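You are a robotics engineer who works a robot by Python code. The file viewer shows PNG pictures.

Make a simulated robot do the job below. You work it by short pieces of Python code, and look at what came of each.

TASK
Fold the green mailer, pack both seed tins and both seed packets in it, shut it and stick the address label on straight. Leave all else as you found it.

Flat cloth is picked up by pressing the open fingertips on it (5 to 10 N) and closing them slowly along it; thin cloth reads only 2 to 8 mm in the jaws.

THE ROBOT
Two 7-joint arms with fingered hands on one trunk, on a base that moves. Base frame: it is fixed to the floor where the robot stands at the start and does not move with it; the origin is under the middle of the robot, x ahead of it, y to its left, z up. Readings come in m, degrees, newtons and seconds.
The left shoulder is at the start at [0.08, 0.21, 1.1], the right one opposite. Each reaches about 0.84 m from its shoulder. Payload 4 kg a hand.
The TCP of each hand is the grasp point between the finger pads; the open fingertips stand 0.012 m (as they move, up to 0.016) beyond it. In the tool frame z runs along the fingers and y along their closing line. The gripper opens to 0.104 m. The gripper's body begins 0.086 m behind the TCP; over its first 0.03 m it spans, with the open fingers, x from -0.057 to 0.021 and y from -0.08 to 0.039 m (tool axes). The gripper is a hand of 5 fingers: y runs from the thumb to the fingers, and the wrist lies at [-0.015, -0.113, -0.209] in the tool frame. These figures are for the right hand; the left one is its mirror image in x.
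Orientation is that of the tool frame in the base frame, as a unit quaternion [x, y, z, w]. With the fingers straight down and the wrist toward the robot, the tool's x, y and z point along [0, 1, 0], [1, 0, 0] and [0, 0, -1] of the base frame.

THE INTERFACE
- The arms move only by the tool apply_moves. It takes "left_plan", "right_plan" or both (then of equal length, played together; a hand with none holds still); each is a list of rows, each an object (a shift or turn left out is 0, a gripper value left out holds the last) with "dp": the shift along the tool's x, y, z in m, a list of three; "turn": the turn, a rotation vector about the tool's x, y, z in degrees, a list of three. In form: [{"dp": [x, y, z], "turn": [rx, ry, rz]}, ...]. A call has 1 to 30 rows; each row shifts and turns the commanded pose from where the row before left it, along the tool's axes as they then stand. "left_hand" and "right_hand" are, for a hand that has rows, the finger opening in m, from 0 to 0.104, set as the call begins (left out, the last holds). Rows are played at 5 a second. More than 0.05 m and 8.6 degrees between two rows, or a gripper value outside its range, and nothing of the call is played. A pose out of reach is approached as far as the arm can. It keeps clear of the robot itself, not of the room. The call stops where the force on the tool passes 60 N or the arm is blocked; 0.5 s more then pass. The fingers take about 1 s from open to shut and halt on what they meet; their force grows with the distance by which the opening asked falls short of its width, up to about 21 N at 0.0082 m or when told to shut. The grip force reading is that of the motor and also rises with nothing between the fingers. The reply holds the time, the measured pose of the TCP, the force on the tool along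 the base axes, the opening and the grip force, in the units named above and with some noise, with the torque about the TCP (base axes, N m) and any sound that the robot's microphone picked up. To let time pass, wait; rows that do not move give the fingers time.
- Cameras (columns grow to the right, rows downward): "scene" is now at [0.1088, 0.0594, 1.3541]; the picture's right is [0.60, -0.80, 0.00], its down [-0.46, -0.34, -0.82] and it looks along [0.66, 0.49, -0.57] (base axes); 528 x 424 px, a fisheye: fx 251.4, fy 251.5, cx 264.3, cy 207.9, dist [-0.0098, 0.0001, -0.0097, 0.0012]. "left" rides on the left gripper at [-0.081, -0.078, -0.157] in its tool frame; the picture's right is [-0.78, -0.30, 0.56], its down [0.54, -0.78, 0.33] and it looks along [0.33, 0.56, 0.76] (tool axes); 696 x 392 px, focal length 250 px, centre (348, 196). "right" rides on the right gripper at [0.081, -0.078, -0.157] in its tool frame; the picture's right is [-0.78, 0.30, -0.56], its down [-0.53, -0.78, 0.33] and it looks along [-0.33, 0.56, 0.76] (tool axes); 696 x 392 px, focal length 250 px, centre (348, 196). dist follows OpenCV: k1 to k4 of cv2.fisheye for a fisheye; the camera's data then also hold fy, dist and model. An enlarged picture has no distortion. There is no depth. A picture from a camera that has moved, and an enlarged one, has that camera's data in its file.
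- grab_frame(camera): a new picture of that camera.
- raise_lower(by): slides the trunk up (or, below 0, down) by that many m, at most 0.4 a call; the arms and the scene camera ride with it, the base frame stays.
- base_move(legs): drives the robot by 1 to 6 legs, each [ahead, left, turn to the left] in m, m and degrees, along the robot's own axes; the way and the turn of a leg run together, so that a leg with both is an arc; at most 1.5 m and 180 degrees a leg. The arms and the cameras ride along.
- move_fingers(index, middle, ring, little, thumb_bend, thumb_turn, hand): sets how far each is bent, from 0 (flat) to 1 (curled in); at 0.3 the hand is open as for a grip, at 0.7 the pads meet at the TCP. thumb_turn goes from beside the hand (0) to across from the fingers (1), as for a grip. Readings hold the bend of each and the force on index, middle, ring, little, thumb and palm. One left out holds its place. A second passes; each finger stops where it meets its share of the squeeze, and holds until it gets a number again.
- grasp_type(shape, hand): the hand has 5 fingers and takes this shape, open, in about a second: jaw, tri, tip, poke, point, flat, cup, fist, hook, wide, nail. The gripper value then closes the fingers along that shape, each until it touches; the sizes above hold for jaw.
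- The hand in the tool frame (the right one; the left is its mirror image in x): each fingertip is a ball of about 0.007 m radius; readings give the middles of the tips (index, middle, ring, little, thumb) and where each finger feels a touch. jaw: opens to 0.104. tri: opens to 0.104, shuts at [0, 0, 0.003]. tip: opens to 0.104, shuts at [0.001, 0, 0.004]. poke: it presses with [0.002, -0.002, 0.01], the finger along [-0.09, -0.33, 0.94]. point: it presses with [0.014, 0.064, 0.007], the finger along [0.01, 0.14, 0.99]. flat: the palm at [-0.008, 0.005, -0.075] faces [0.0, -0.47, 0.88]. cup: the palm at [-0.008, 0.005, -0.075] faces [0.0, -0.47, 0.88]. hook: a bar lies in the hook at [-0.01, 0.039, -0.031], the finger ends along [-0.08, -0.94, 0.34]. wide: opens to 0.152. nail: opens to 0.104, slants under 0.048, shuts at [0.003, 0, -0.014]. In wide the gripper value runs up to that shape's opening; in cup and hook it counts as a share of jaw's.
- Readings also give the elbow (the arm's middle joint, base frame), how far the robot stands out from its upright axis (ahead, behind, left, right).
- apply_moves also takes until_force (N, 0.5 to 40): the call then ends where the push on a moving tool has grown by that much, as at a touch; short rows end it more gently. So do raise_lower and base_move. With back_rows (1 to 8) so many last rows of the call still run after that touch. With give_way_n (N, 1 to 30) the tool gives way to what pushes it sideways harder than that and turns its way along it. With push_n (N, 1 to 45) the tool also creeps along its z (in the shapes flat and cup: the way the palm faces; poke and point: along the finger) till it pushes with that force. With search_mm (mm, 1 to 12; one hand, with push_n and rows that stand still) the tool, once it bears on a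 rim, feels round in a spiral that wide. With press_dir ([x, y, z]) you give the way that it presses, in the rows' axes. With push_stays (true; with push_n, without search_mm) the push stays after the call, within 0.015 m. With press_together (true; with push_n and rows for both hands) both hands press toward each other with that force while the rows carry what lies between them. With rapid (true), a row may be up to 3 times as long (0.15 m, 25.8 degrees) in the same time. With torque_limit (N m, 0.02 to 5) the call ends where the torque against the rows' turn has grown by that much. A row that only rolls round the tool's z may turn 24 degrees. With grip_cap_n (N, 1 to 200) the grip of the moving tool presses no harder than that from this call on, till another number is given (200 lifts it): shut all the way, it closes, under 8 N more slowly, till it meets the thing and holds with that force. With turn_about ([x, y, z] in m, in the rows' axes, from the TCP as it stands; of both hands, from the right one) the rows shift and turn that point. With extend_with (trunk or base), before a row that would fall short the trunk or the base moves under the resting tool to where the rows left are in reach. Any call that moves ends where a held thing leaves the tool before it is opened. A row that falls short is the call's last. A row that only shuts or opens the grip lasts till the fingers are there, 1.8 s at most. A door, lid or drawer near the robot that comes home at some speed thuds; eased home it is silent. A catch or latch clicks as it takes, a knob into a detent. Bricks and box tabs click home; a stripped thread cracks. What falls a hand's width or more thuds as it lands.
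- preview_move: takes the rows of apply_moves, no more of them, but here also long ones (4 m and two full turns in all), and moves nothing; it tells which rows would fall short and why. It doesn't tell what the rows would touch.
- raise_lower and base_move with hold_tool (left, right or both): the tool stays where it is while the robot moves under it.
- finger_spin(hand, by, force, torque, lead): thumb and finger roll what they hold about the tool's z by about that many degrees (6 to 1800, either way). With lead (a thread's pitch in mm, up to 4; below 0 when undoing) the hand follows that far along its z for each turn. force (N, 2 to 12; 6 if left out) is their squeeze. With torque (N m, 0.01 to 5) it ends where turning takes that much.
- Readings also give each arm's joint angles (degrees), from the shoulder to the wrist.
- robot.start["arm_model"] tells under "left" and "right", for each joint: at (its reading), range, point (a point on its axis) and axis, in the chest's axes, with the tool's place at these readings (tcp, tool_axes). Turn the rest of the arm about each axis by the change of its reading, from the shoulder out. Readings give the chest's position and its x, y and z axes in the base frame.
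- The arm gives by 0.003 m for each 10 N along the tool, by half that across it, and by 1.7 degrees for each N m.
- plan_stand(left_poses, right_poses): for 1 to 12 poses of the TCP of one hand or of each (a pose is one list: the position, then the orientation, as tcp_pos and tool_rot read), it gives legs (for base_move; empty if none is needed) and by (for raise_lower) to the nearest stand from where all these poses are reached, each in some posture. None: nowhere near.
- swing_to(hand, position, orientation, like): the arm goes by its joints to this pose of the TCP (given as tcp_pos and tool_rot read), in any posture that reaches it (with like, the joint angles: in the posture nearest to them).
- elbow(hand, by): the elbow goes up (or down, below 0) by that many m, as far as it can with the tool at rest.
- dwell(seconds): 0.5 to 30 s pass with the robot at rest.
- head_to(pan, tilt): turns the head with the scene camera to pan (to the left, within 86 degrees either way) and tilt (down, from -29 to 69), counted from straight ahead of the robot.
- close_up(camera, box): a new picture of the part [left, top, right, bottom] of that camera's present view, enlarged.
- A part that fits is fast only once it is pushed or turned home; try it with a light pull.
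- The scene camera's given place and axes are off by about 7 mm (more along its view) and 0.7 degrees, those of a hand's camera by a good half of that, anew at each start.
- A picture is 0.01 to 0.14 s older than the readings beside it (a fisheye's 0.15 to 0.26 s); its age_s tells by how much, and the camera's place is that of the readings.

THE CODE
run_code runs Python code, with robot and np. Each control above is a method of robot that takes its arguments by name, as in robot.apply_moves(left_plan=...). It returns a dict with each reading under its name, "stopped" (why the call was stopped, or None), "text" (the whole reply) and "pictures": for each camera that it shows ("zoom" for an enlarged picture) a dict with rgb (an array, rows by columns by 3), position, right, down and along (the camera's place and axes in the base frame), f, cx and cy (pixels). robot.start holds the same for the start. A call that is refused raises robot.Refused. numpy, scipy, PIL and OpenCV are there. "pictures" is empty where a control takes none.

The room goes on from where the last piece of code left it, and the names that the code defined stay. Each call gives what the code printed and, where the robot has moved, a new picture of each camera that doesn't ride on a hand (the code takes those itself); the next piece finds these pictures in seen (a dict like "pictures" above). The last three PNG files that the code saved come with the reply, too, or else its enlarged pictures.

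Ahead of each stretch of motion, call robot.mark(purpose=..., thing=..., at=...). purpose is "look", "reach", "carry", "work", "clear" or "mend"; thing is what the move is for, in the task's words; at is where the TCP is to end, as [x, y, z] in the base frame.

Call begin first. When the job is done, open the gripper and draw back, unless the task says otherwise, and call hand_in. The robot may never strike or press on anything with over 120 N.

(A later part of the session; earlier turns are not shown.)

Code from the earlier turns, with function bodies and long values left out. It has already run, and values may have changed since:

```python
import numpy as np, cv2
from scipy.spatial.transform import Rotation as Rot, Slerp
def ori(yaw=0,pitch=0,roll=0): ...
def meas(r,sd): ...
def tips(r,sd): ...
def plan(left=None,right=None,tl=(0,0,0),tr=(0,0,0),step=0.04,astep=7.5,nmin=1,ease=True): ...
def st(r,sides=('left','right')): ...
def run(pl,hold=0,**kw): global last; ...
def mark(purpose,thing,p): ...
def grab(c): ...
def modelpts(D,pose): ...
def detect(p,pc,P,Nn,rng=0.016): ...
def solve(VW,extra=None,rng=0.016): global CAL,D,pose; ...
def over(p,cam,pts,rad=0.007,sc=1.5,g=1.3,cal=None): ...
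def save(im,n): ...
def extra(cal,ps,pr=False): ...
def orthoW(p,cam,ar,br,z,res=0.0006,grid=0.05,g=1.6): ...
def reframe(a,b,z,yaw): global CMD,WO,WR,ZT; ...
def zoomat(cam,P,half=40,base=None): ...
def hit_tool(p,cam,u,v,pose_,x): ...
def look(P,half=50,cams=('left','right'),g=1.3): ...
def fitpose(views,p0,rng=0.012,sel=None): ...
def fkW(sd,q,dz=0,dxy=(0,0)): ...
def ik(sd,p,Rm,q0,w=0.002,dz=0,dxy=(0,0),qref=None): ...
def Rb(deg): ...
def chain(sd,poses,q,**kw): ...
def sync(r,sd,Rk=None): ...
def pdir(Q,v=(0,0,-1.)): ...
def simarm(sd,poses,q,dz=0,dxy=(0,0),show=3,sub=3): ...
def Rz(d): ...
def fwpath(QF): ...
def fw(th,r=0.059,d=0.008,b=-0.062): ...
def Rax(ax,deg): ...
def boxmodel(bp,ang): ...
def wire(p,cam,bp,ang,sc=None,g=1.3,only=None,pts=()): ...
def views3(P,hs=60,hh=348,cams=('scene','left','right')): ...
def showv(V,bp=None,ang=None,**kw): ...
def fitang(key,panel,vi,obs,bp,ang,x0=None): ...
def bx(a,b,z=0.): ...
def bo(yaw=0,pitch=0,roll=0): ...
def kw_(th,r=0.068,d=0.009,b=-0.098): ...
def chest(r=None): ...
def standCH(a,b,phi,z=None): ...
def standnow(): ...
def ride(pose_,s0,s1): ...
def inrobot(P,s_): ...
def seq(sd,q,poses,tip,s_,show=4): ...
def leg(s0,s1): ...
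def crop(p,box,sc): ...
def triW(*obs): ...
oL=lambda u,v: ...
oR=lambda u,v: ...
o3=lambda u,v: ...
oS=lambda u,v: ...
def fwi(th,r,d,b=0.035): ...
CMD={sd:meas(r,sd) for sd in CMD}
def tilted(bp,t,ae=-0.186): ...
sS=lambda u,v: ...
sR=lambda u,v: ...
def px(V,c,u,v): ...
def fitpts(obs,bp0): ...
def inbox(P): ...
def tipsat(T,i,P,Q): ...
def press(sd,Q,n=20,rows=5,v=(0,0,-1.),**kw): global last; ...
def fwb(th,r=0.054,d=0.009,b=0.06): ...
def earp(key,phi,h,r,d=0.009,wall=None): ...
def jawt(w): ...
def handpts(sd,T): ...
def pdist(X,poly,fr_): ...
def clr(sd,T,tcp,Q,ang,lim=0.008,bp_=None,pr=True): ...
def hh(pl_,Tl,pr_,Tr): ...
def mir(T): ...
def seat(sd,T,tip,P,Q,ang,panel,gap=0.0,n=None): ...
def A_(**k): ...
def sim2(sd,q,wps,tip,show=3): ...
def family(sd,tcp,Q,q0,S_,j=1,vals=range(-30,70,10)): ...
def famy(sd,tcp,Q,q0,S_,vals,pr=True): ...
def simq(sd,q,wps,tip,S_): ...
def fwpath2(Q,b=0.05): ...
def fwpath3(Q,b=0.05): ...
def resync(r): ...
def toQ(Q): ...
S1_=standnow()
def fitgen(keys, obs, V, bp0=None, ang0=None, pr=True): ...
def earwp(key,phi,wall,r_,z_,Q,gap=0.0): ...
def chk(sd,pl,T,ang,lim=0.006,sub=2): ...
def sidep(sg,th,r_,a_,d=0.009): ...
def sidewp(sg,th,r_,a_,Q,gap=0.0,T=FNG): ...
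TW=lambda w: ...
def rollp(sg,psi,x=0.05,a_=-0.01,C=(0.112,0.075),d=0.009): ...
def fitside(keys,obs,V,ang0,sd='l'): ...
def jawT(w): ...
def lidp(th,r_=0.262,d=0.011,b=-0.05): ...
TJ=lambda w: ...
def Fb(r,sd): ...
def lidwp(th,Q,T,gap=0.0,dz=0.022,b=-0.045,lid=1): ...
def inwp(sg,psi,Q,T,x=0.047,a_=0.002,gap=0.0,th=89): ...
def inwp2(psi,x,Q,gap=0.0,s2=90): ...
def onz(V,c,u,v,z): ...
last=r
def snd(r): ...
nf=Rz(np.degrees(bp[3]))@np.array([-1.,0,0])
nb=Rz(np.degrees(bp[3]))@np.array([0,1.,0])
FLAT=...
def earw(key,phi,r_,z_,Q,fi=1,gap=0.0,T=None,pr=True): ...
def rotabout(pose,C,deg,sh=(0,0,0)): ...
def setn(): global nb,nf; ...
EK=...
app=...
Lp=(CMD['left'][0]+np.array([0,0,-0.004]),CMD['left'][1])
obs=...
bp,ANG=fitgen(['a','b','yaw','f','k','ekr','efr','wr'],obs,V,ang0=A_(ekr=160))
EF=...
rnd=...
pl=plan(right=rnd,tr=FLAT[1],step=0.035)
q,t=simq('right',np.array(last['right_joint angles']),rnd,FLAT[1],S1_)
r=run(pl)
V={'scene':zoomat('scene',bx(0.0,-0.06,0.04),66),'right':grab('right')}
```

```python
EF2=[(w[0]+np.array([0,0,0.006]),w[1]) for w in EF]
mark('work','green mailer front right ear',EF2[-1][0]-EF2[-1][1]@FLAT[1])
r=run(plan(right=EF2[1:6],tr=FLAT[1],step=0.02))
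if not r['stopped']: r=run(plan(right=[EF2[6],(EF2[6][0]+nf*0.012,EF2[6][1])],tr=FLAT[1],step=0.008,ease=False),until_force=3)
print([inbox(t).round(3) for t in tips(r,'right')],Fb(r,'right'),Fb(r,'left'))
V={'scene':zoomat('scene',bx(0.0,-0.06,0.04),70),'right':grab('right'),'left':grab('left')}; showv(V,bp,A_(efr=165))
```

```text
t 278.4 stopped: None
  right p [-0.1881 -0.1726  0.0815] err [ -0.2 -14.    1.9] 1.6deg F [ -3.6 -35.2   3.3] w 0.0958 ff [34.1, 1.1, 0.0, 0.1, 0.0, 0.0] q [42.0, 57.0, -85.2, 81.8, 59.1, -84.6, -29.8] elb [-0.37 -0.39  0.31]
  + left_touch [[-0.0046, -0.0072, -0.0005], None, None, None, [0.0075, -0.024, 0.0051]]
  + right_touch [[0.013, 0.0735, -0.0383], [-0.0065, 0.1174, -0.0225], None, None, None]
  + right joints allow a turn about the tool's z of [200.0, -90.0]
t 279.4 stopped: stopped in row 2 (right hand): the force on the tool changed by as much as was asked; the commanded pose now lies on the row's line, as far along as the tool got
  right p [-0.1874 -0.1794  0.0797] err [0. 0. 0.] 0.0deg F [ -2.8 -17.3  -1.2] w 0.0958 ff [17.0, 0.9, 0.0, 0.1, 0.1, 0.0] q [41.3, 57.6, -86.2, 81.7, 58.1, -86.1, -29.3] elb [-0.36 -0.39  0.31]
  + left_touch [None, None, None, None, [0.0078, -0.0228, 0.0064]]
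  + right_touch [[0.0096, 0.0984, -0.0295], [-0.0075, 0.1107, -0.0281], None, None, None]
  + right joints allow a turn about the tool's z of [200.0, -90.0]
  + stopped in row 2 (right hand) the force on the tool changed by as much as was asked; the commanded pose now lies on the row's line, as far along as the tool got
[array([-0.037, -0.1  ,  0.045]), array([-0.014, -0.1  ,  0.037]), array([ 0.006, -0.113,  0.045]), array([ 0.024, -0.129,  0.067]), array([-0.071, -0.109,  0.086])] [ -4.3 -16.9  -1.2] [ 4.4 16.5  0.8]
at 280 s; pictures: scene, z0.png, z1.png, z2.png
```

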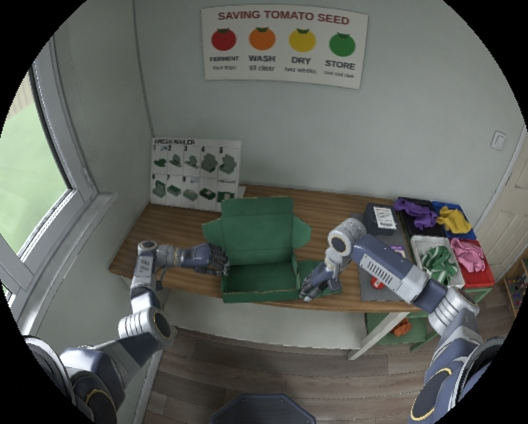

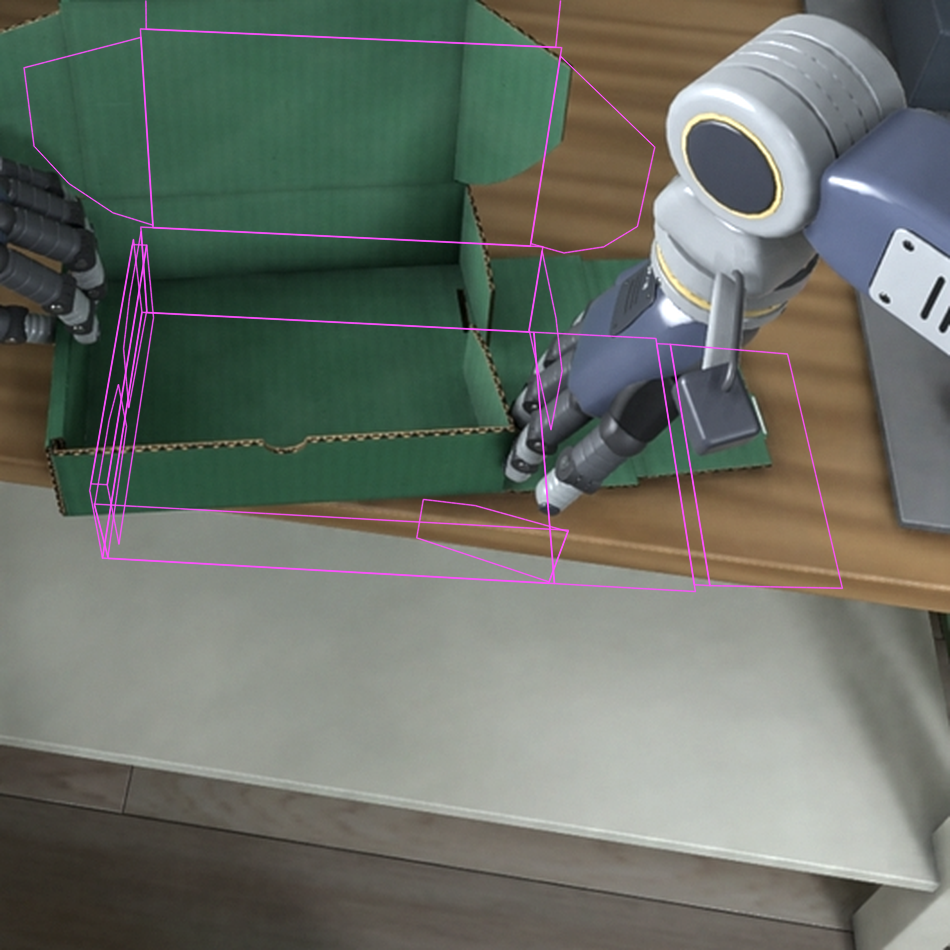

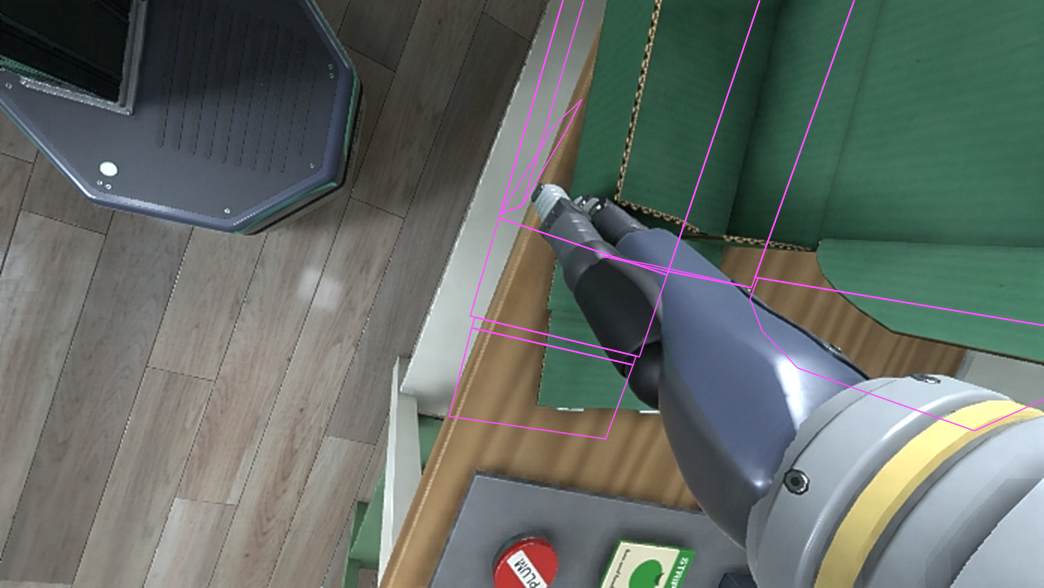

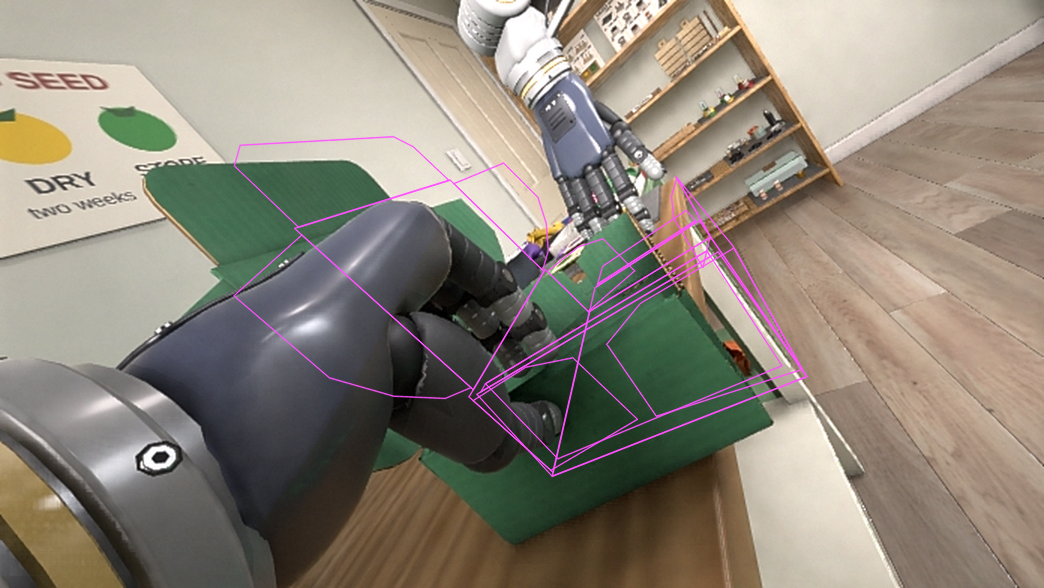

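```python
st(last,['left']); print([t.round(3) for t in tips(last,'left')])
obs=[('Rf','scene',772,466),('Rf','right',538,406),(('base',3),'scene',64,515),(('front',1,2),'scene',200,447),(('front',1),'scene',512,429),(('front',1),'right',619,201),(('base',0,3),'scene',400,500),(('front',1,2),'right',655,20),
     ('kr','scene',464,311),(('ekr',2),'scene',492,305),(('efr',2),'scene',473,331),(('base',2),'left',515,545),(('base',3),'left',773,425),(('wr',4),'scene',570,68)]
bpg=bp.copy(); bpg[0]+=0.04; bpg[1]+=0.025; bpg[3]+=np.radians(6)
bp,ANG=fitgen(['a','b','yaw','f','k','ekr','efr','wr'],obs,V,bp0=bpg,ang0=A_(efr=105)); setn()
print([inbox(t).round(3) for t in tips(last,'left')],[inbox(t).round(3) for t in tips(last,'right')])
showv(V,bp,ANG)
```

```text
t 279.4 stopped: stopped in row 2 (right hand): the force on the tool changed by as much as was asked; the commanded pose now lies on the row's line, as far along as the tool got
  left p [-0.1473  0.1509  0.08  ] err [ 7.4 27.  12.1] 4.1deg F [ 3.  16.9  0.8] w 0.0201 ff [0.0, 0.0, 0.1, 0.1, 16.6, 0.0] q [10.5, 43.7, 19.8, 26.6, 60.6, -100.8, -115.6] elb [-0.44  0.23  0.25]
  + left_touch [None, None, None, None, [0.0078, -0.0228, 0.0064]]
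  + right_touch [[0.0096, 0.0984, -0.0295], [-0.0075, 0.1107, -0.0281], None, None, None]
  + right joints allow a turn about the tool's z of [200.0, -90.0]
  + stopped in row 2 (right hand) the force on the tool changed by as much as was asked; the commanded pose now lies on the row's line, as far along as the tool got
[array([-0.153,  0.144,  0.083]), array([-0.136,  0.151,  0.082]), array([-0.12 ,  0.156,  0.085]), array([-0.105,  0.158,  0.1  ]), array([-0.142,  0.17 ,  0.059])]
{'a': -118.0, 'b': 47.7, 'yaw': 11.8, 'f': 88.4, 'k': 84.1, 'ekr': 87.4, 'efr': 98.2, 'wr': 41.9} res [0.5, 4.3, 2.4, 0.2, 1.5, 1.3, 0.6, 0.3, 0.6, 3.4, 1.5, 2.0, 0.9, 1.0]
[array([-0.015,  0.102,  0.083]), array([0.004, 0.105, 0.082]), array([0.02 , 0.106, 0.085]), array([0.035, 0.105, 0.1  ]), array([0.002, 0.125, 0.059])] [array([-0.086, -0.12 ,  0.045]), array([-0.062, -0.122,  0.037]), array([-0.045, -0.138,  0.045]), array([-0.029, -0.156,  0.067]), array([-0.12 , -0.125,  0.086])]
at 280 s; pictures: z0.png, z1.png, z2.png
```

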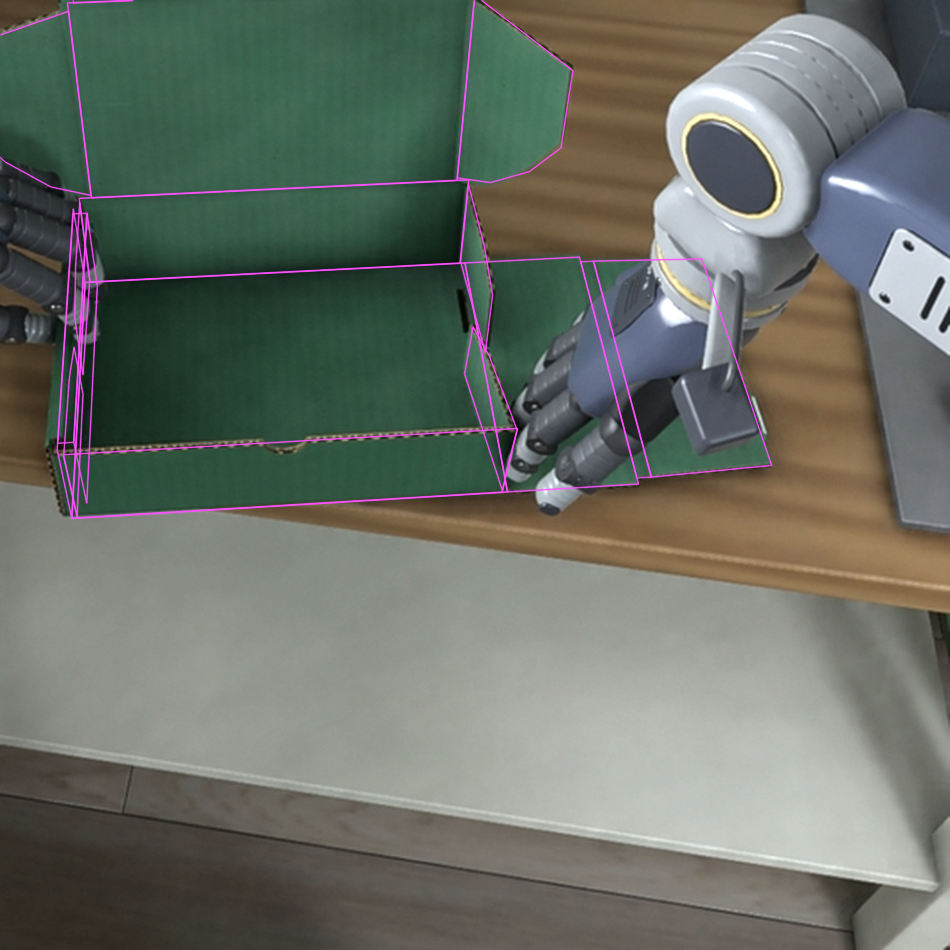

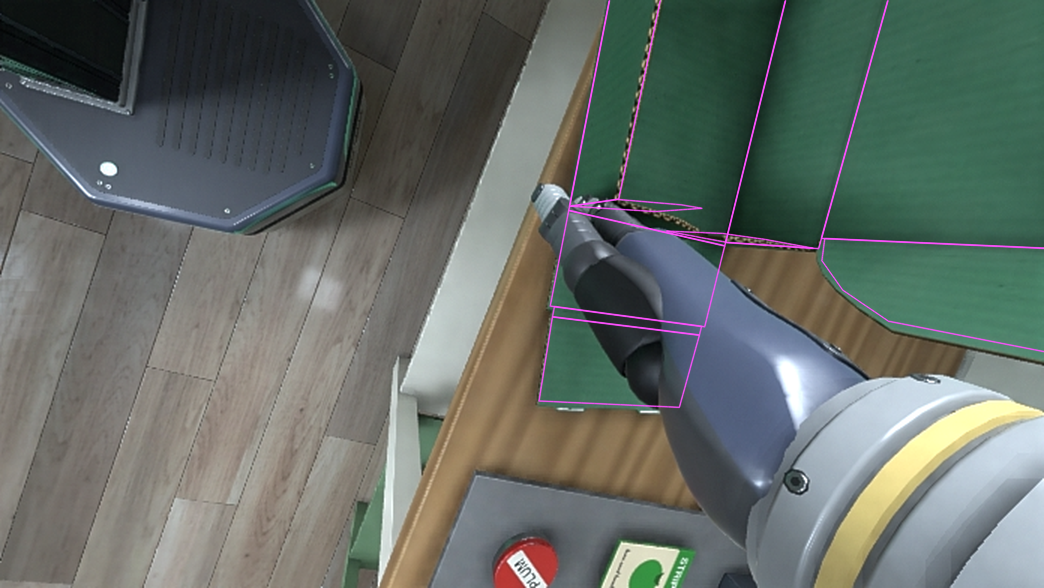

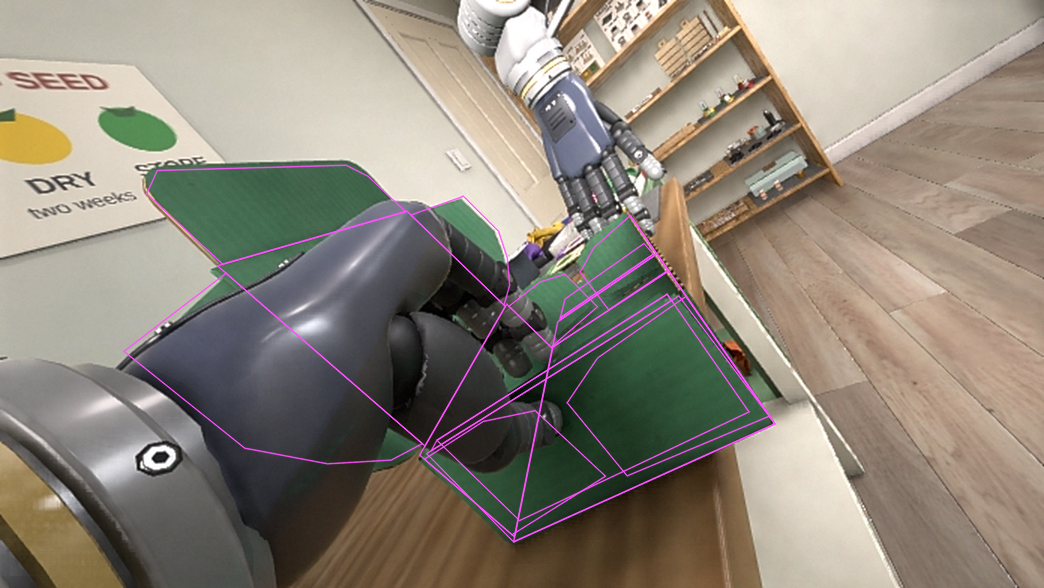

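```python
mL=meas(last,'left'); CMD['left']=(mL[0]-nb*0.011,mL[1])
Lup=(CMD['left'][0]+nb*0.012+np.array([0,0,0.04]),mL[1]@Rot.from_euler('x',12,degrees=True).as_matrix())
mark('mend','green mailer',Lup[0])
pl=plan(right=[(bx(-0.062,-0.14,0.037),CMD['right'][1]),(bx(-0.06,-0.172,0.038),bo(52,-24))],tr=FLAT[1],step=0.012,left=[(CMD['left'][0]+nb*0.008+np.array([0,0,0.005]),mL[1]),Lup])
r=run(pl,left_hand=0.05); resync(r)
print([inbox(t).round(3) for t in tips(r,'left')],[inbox(t).round(3) for t in tips(r,'right')])
r=robot.grasp_type(shape='flat',hand='left'); last=r; resync(r); st(r); print(r['left_fingertips'])
V={'scene':zoomat('scene',bx(0.0,-0.04,0.04),70),'right':grab('right'),'left':grab('left')}; showv(V,bp,A_(efr=50))
```

```text
t 282.1 stopped: None
  left p [-0.1517  0.1555  0.1166] err [-4.3  3.6 -3.4] 1.4deg F [-0.4 -0.4 -0.5] w 0.0494 ff [0.1, 0.0, 0.1, 0.0, 0.0, 0.1] q [6.6, 40.0, 17.2, 47.8, 56.8, -103.4, -100.5] elb [-0.45  0.22  0.23]
  right p [-0.1973 -0.2124  0.0648] err [-1.1  8.2  0.7] 2.2deg F [ 0.5  0.6 -0.2] w 0.0 ff [0.0, 0.1, 0.0, 0.0, 0.1, 0.0] q [58.9, 49.8, -85.6, 87.3, 57.6, -78.7, -30.7] elb [-0.43 -0.42  0.28]
  + left joints allow a turn about the tool's z of [70.0, -270.0]
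  + right joints allow a turn about the tool's z of [120.0, -140.0]
[array([-0.018,  0.083,  0.13 ]), array([-0.001,  0.083,  0.131]), array([0.016, 0.084, 0.135]), array([0.03 , 0.088, 0.146]), array([-0.011,  0.139,  0.096])] [array([-0.079, -0.154,  0.051]), array([-0.057, -0.161,  0.044]), array([-0.045, -0.18 ,  0.051]), array([-0.036, -0.206,  0.07 ]), array([-0.12 , -0.159,  0.088])]
t 282.9 stopped: None
  left p [-0.1519  0.1555  0.1164] err [0. 0. 0.] 0.0deg F [ 0.5 -0.1  0.4] w 0.0959 ff [0.0, 0.0, 0.0, 0.0, 0.0, 0.0] q [6.6, 40.0, 17.2, 47.8, 56.8, -103.4, -100.5] elb [-0.45  0.22  0.23]
  right p [-0.1972 -0.2125  0.0648] err [0. 0. 0.] 0.0deg F [-0.3  0.2 -0.5] w 0.0 ff [0.0, 0.1, 0.0, 0.1, 0.1, 0.0] q [58.9, 49.8, -85.6, 87.3, 57.6, -78.7, -30.7] elb [-0.43 -0.42  0.28]
[[-0.0108, 0.0924, -0.0188], [0.0108, 0.1032, -0.0172], [0.032, 0.0932, -0.0185], [0.0533, 0.0694, -0.0302], [-0.048, 0.0523, -0.0462]]
at 283 s; pictures: scene, z0.png, z1.png, z2.png
```

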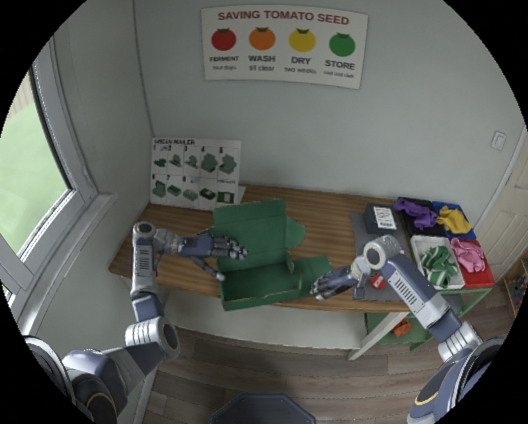

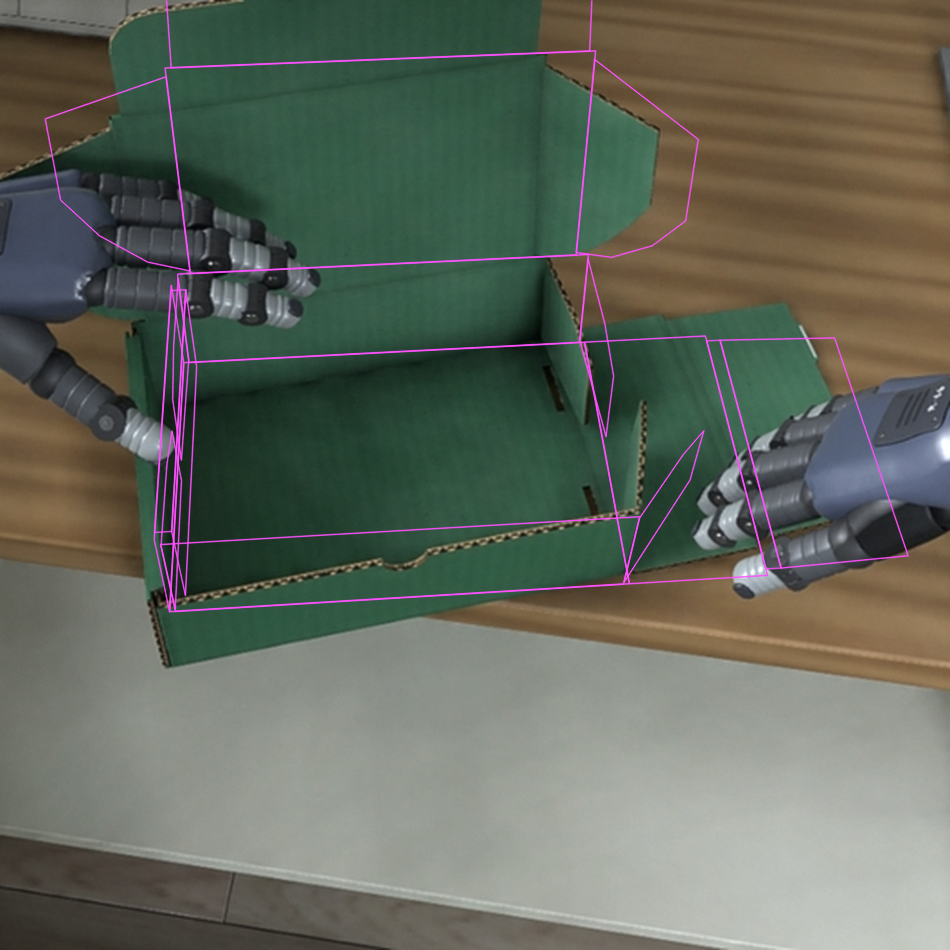

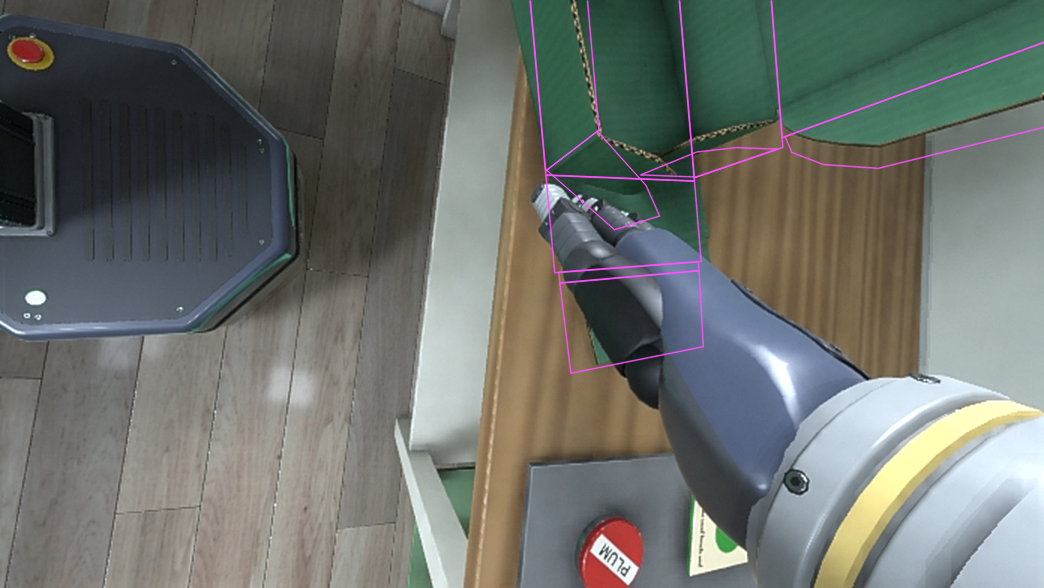

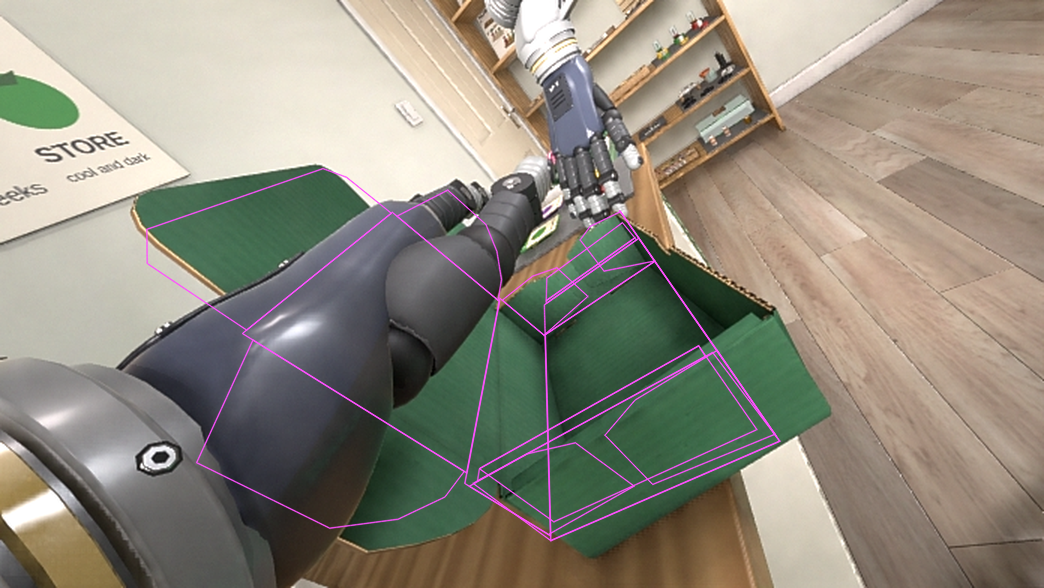

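```python
obs=[('Rk','scene',786,304),('kr','scene',554,388),(('base',3),'scene',168,666),(('front',1,2),'scene',250,589),(('front',1),'scene',639,511),(('front',1),'right',598,133),(('base',0,3),'scene',400,618),(('front',1,2),'right',577,20),
     (('ekr',2),'scene',589,365),(('efr',2),'scene',644,403),(('base',2),'left',590,557),(('base',3),'left',830,412),(('wr',4),'scene',658,131),(('lid',1),'scene',545,57),(('lid',2),'scene',112,117),('Rf','right',598,365)]
bpg=bp.copy(); bpg[0]-=0.015; bpg[1]+=0.005; bpg[3]+=np.radians(8)
bp,ANG=fitgen(['a','b','yaw','f','k','ekr','efr','wr'],obs,V,bp0=bpg,ang0=A_(efr=75)); setn()
print([inbox(t).round(3) for t in tips(last,'left')],[inbox(t).round(3) for t in tips(last,'right')])
print(clr('left',FLAT,*meas(last,'left'),ANG,0.03))
showv(V,bp,ANG)
```

```text
{'a': -131.3, 'b': 54.6, 'yaw': 19.9, 'f': 84.8, 'k': 85.1, 'ekr': 87.3, 'efr': 68.5, 'wr': 41.8} res [0.3, 0.9, 0.8, 0.5, 1.0, 1.2, 0.2, 0.0, 2.0, 0.5, 0.5, 0.8, 0.3, 1.6, 1.2, 1.7]
[array([-0.008,  0.036,  0.181]), array([0.012, 0.023, 0.186]), array([0.034, 0.029, 0.182]), array([0.06 , 0.052, 0.18 ]), array([-0.037,  0.09 ,  0.182])] [array([-0.09 , -0.152,  0.051]), array([-0.069, -0.162,  0.044]), array([-0.06 , -0.183,  0.051]), array([-0.054, -0.21 ,  0.07 ]), array([-0.131, -0.151,  0.088])]
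{'lid': ('l1', 20), 'tuck': ('l1', 27), 'wl': ('palm', 6)}
at 283 s; pictures: z0.png, z1.png, z2.png
```

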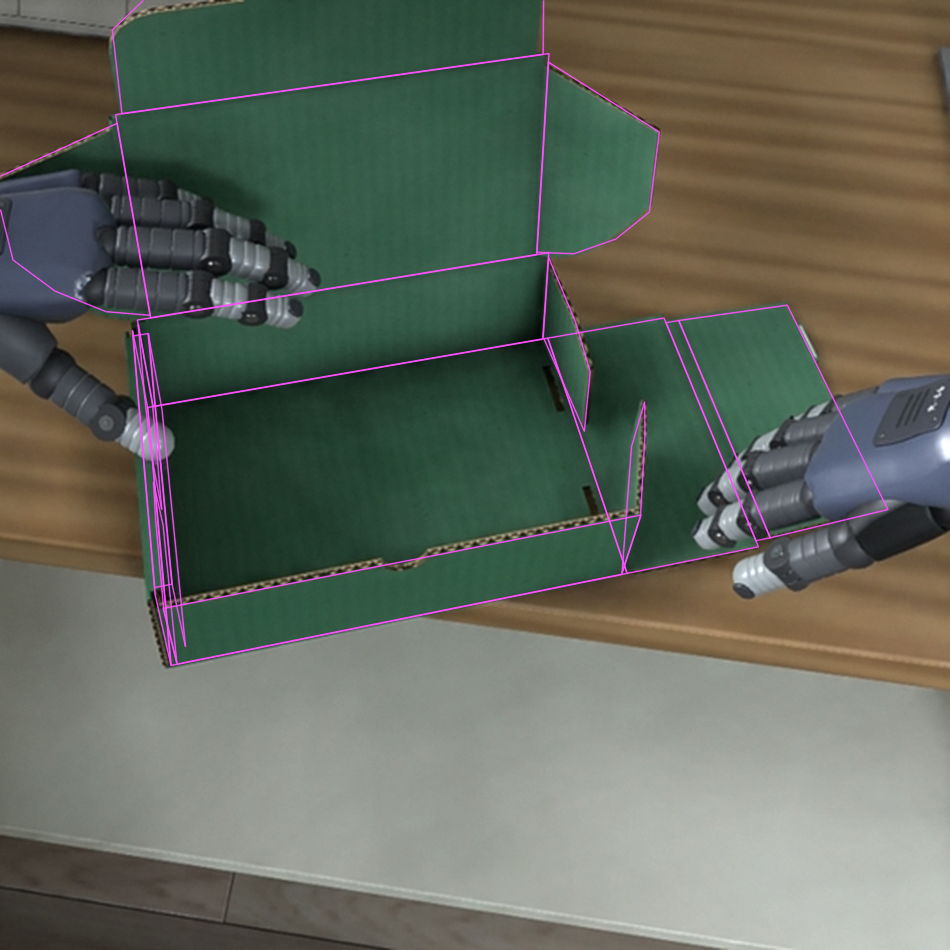

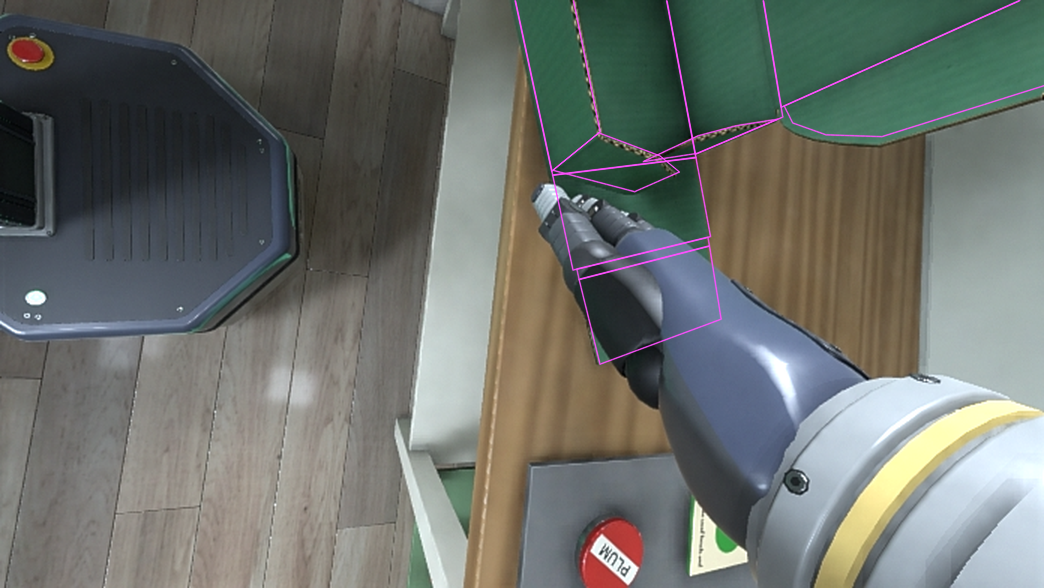

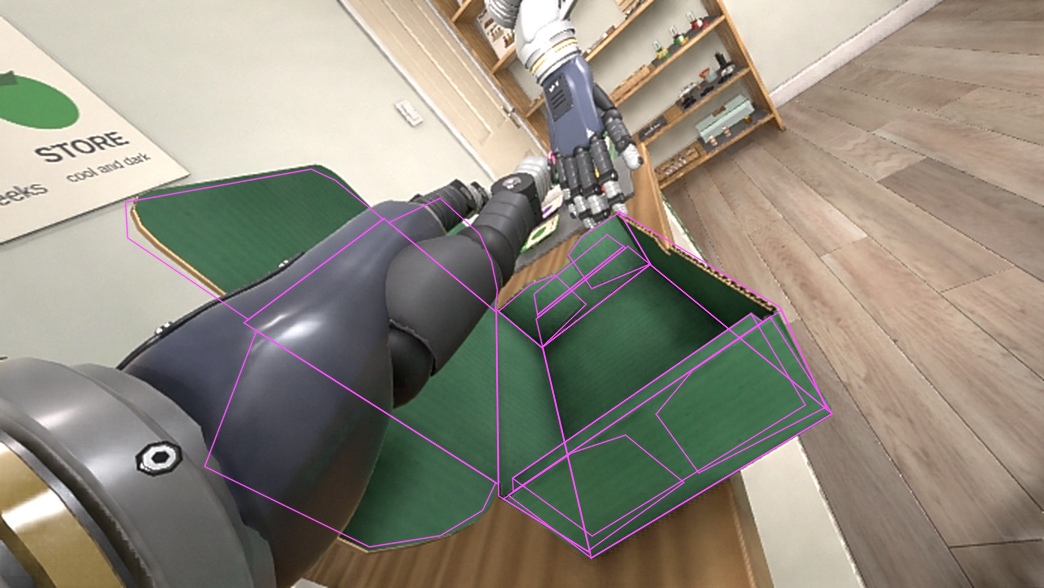

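```python
FL1=mir(FLAT[1]); QH=ori(-72,-24)
PH=bx(0.008,0.03,0.0115)
wpL=[(bx(0.0,0.02,0.13),ori(-75,14)),(bx(0.006,0.02,0.06),ori(-73,-14)),(PH+np.array([0,0,0.008]),QH)]
plL=plan(left=wpL,tl=FL1,step=0.04); chk('left',plL,FLAT,ANG,0.025)
q,t=simq('left',np.array(last['left_joint angles']),wpL,FL1,S1_);print(t)
EF=[earw('efr',68,0.052,0.037,bo(44,-22),1,0.006),earw('efr',90,0.05,0.037,bo(50,-24),1),earw('efr',115,0.055,0.044,bo(56,-27),0),earw('efr',140,0.056,0.046,bo(60,-30),0),earw('efr',160,0.056,0.047,bo(63,-31),0),earw('efr',175,0.056,0.048,bo(65,-32),0)]
q,t=simq('right',np.array(last['right_joint angles']),EF,FLAT[1],S1_);print(t)
print(hh((PH-QH@FL1,QH),FLAT,(EF[-1][0]-EF[-1][1]@FLAT[1],EF[-1][1]),FLAT))
arc=[rotabout(EF[-1],PH,d) for d in (-6,-12,-17.5)]
q,t=simq('right',q,arc,FLAT[1],S1_);print(t)
bpn=bp.copy(); bpn[:2]=(PH+Rz(-17)@(np.r_[bp[:2],PH[2]]-PH))[:2]; bpn[3]-=np.radians(17); print(bpn,PH)
print(clr('left',FLAT,PH-QH@FL1,QH,ANG,0.025,bp_=bpn), clr('left',FLAT,PH-ori(-82,-24)@FL1,ori(-82,-24),ANG,0.025,bp_=bpn))
```

```text
left 9 rows {'lid': ('l7', 21, 'row8'), 'wl': ('palm', 8, 'row1'), 'back': ('l7', 18, 'row9'), 'base': ('m7', 10, 'row9'), 's2l': ('t5', 20, 'row9'), 's3l': ('t5', 20, 'row9'), 'bench': ('m7', 13, 'row9')}
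ey0.20 err0.000 q4min51 marg12 q[ -3.  36.  -3.  63.  15. -94. -72.]
efr 68 [-0.036 -0.15   0.037] {'efr': ('i7', 6)}
efr 90 [-0.028 -0.132  0.037] {'front': ('t8', 8), 'efr': ('i7', 0)}
efr 115 [-0.003 -0.106  0.035] {'front': ('t8', 11), 'efr': ('i7', 0), 'ekr': ('r7', -4)}
efr 140 [-0.014 -0.083  0.037] {'front': ('t8', 7), 'efr': ('i7', 0), 'ekr': ('l7', -3)}
efr 160 [-0.03  -0.07   0.038] {'front': ('t8', 9), 'efr': ('i7', 0), 'ekr': ('l7', 9)}
efr 175 [-0.044 -0.064  0.039] {'front': ('i7', 5), 'efr': ('i7', 0)}
ey0.35 err0.000 q4min66 marg32 q[ 29.  59. -83.  74.  61. -83. -34.]
('i7', 'm7', 93)
ey0.36 err0.000 q4min78 marg28 q[ 32.  54. -85.  86.  54. -87.  -8.]
[-0.14050291  0.05520595  0.0015      0.05109882] [-0.13404565  0.08557541  0.0115    ]
{'base': ('m7', 2), 'front': ('t8', 19), 'back': ('l7', 24), 's2l': ('palm', 22), 's3l': ('palm', 22), 'bench': ('m7', 5)} {'base': ('m7', 2), 'front': ('t8', 23), 'back': ('l7', 19), 'efl': ('t4', 25), 'sl': ('t4', 24), 's2l': ('t5', 19), 's3l': ('t5', 19), 'bench': ('m7', 5)}
at 283 s; pictures: none, as the robot has not moved
```

```python
mark('mend','green mailer floor',PH-QH@FL1)
wpL[-1]=(PH+np.array([0,0,0.002]),QH)
r=run(plan(left=wpL,tl=FL1,step=0.036,right=[EF[0]],tr=FLAT[1]))
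r=press('left',QH,7,4); print([inbox(t).round(3) for t in tips(r,'left')],r['left_bend'])
mark('work','green mailer front right ear',EF[-1][0]-EF[-1][1]@FLAT[1])
r=run(plan(right=EF[1:5],tr=FLAT[1],step=0.012),until_force=3)
print([inbox(t).round(3) for t in tips(r,'right')],Fb(r,'right'),Fb(r,'left'))
V={'scene':zoomat('scene',bx(0.0,-0.04,0.04),70),'right':grab('right'),'left':grab('left')}; showv(V,bp,A_(efr=160))
```

```text
t 285.2 stopped: None
  left p [-0.1778  0.1797  0.0421] err [-2.1 -0.4  2.5] 0.2deg F [-0.8  0.1 -0.6] w 0.0 ff [0.1, 0.0, 0.0, 0.1, 0.0, 0.1] q [-2.9, 35.1, -4.1, 63.0, 14.6, -94.1, -72.1] elb [-0.47  0.2   0.22]
  right p [-0.1702 -0.1865  0.0578] err [-1.3  0.8 -1.7] 0.2deg F [0.3 0.4 0.4] w 0.0 ff [0.0, 0.0, 0.1, 0.1, 0.1, 0.1] q [49.9, 51.0, -82.3, 80.1, 57.8, -76.7, -29.2] elb [-0.4  -0.4   0.28]
  + left joints allow a turn about the tool's z of [50.0, -180.0]
  + right joints allow a turn about the tool's z of [120.0, -100.0]
t 286.6 stopped: None
  left p [-0.1776  0.1806  0.0322] err [-0.2 -0.   1.3] 0.5deg F [-0.4 -0.1  2.6] w 0.0 ff [0.0, 3.1, 0.0, 0.0, 0.2, 0.1] q [-2.8, 34.7, -3.9, 61.6, 15.1, -92.1, -72.8] elb [-0.47  0.2   0.22]
  + left_mean force [-0.34, 0.37, 0.96]
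  + left_still pressing with 7
  + left_touch [None, [0.0105, 0.1075, -0.0142], None, None, None]
  + right_mean force [0.04, -0.18, -0.14]
  + left joints allow a turn about the tool's z of [50.0, -170.0]
[array([-0.016,  0.036,  0.016]), array([0.006, 0.029, 0.008]), array([0.028, 0.034, 0.015]), array([0.052, 0.049, 0.037]), array([-0.044,  0.065,  0.054])] [0.0, 0.0, 0.0, 0.0, 0.7, 0.0]
t 290.9 stopped: None
  right p [-0.1577 -0.1162  0.0737] err [ 0.2  2.1 -2.6] 0.6deg F [0.7 0.7 0.2] w 0.0961 ff [0.7, 0.0, 0.0, 0.0, 0.0, 0.0] q [28.5, 59.8, -82.6, 70.2, 62.5, -81.5, -34.3] elb [-0.33 -0.34  0.32]
  + left_still pressing with 7
  + left_touch [None, [0.0108, 0.1094, -0.0172], None, None, None]
  + right_touch [[0.0193, 0.0851, -0.0366], None, None, None, None]
  + right joints allow a turn about the tool's z of [120.0, -70.0]
[array([-0.05 , -0.062,  0.046]), array([-0.026, -0.067,  0.036]), array([-0.011, -0.081,  0.044]), array([ 0.005, -0.103,  0.065]), array([-0.085, -0.069,  0.085])] [0.9 0.4 0.2] [-0.4  2.   8.4]
at 291 s; pictures: scene, z0.png, z1.png, z2.png
```

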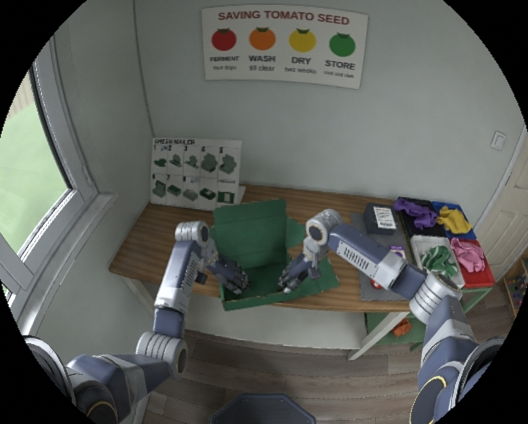

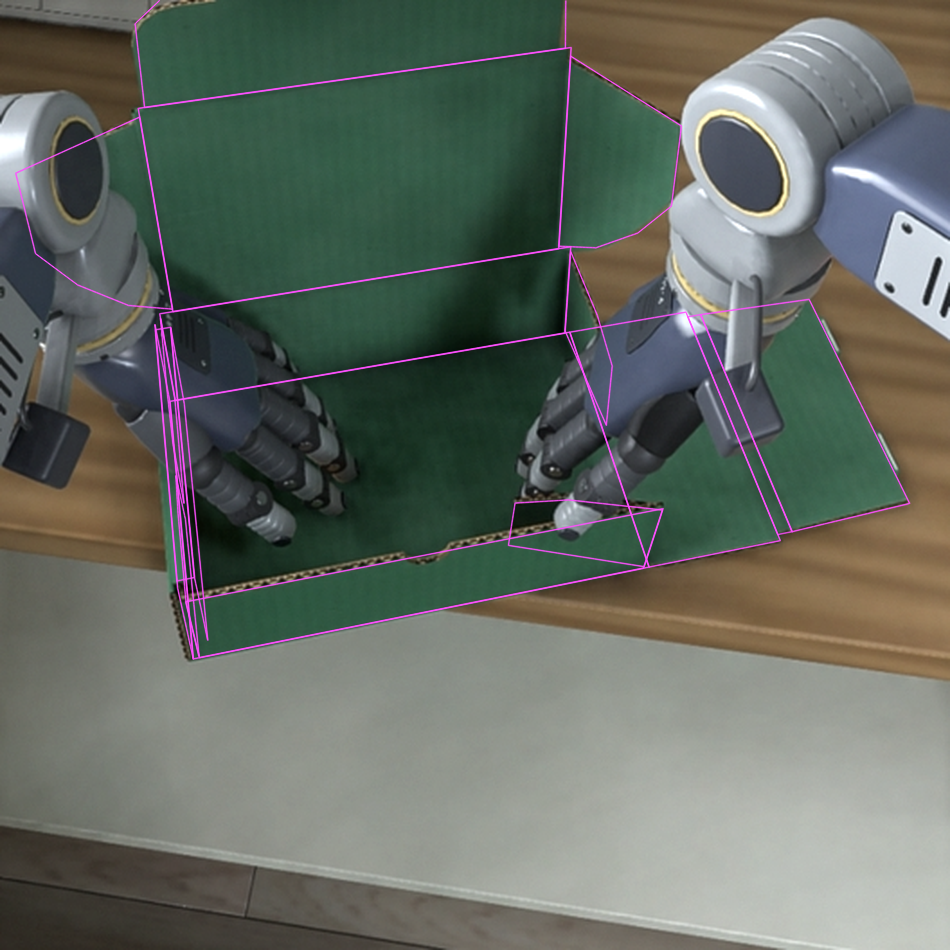

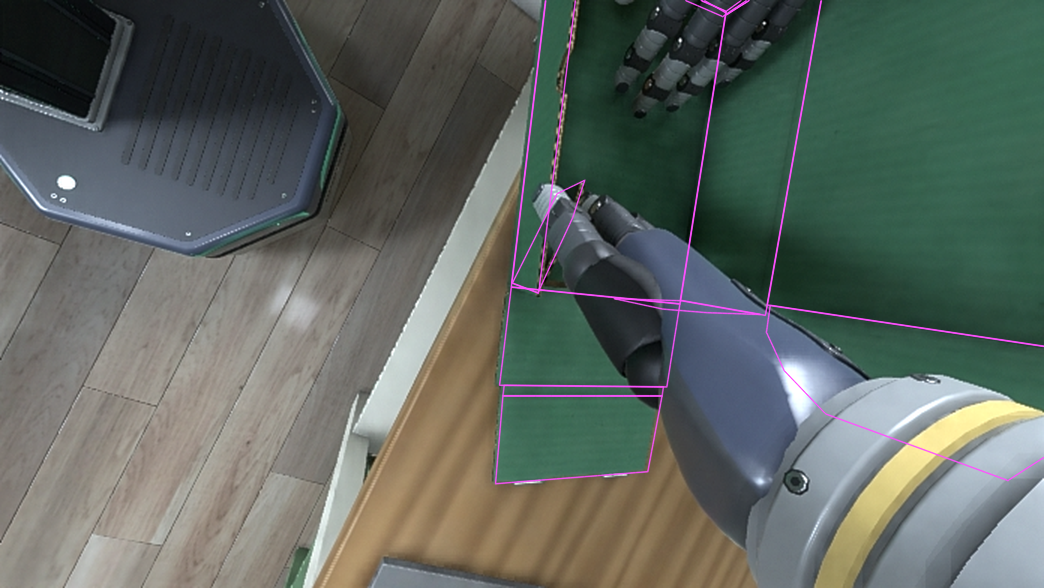

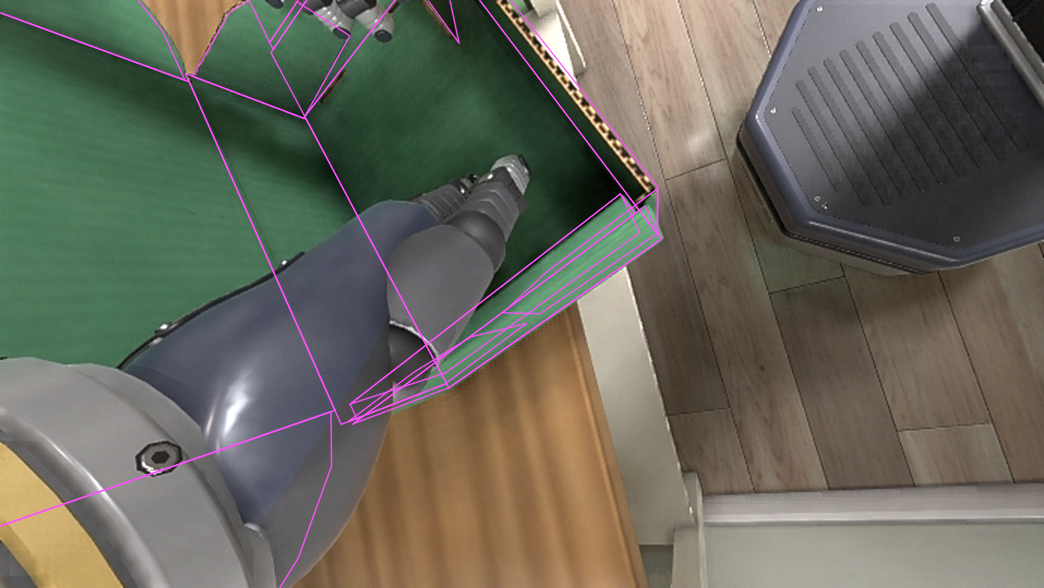

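```python
sync(last,'left',QH); PH=tips(last,'left')[1].copy(); sh=np.array([-0.013,-0.02,0])
E5=(EF[5][0]+nf*0.003,EF[5][1])
arc=[E5]+[rotabout(E5,PH,-17.5*f,sh*f) for f in (0.33,0.66,1.0)]
L0=(CMD['left'][0]+QH@FL1+np.array([0,0,0.001]),QH)
mark('mend','green mailer',arc[-1][0]-arc[-1][1]@FLAT[1])
pl=plan(right=arc,tr=FLAT[1],step=0.009,astep=3,left=[(L0[0]+sh,ori(-80,-24))],tl=FL1)
r=run(pl)
print([inbox(t).round(3) for t in tips(r,'right')],Fb(r,'right'),Fb(r,'left'),tips(r,'left')[1])
bpg=bp.copy(); bpg[:2]=(PH+Rz(-17)@(np.r_[bp[:2],PH[2]]-PH)+sh)[:2]; bpg[3]-=np.radians(17)
V={'scene':zoomat('scene',bx(0.0,-0.06,0.04),75),'right':grab('right'),'left':grab('left')}; showv(V,bpg,A_(efr=175))
```

```text
t 293.6 stopped: None
  left p [-0.1775  0.1647  0.0285] err [-2.8  0.4  3.2] 1.2deg F [-3.4  2.7  8.8] w 0.0 ff [0.1, 8.6, 0.0, 0.1, 0.0, 0.1] q [-3.9, 35.1, -5.3, 60.6, 17.0, -92.5, -78.4] elb [-0.47  0.19  0.22]
  right p [-0.2432 -0.1171  0.0773] err [ 0.2  0.6 -1.6] 0.7deg F [ 3.2  0.7 -1.8] w 0.0961 ff [2.7, 0.0, 0.1, 0.0, 0.0, 0.0] q [38.0, 52.9, -87.9, 90.4, 53.1, -87.2, -7.9] elb [-0.37 -0.37  0.29]
  + left_touch [None, [0.0088, 0.1076, -0.0154], None, None, None]
  + right_touch [[0.017, 0.0932, -0.026], None, None, None, None]
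  + left joints allow a turn about the tool's z of [50.0, -180.0]
  + right joints allow a turn about the tool's z of [80.0, -110.0]
[array([-0.107, -0.047,  0.048]), array([-0.086, -0.057,  0.038]), array([-0.076, -0.075,  0.046]), array([-0.066, -0.1  ,  0.068]), array([-0.144, -0.043,  0.087])] [ 3.3 -0.4 -1.8] [-2.3  3.7  8.8] [-0.1502024   0.06267975  0.0047746 ]
at 294 s; pictures: scene, z0.png, z1.png, z2.png
```

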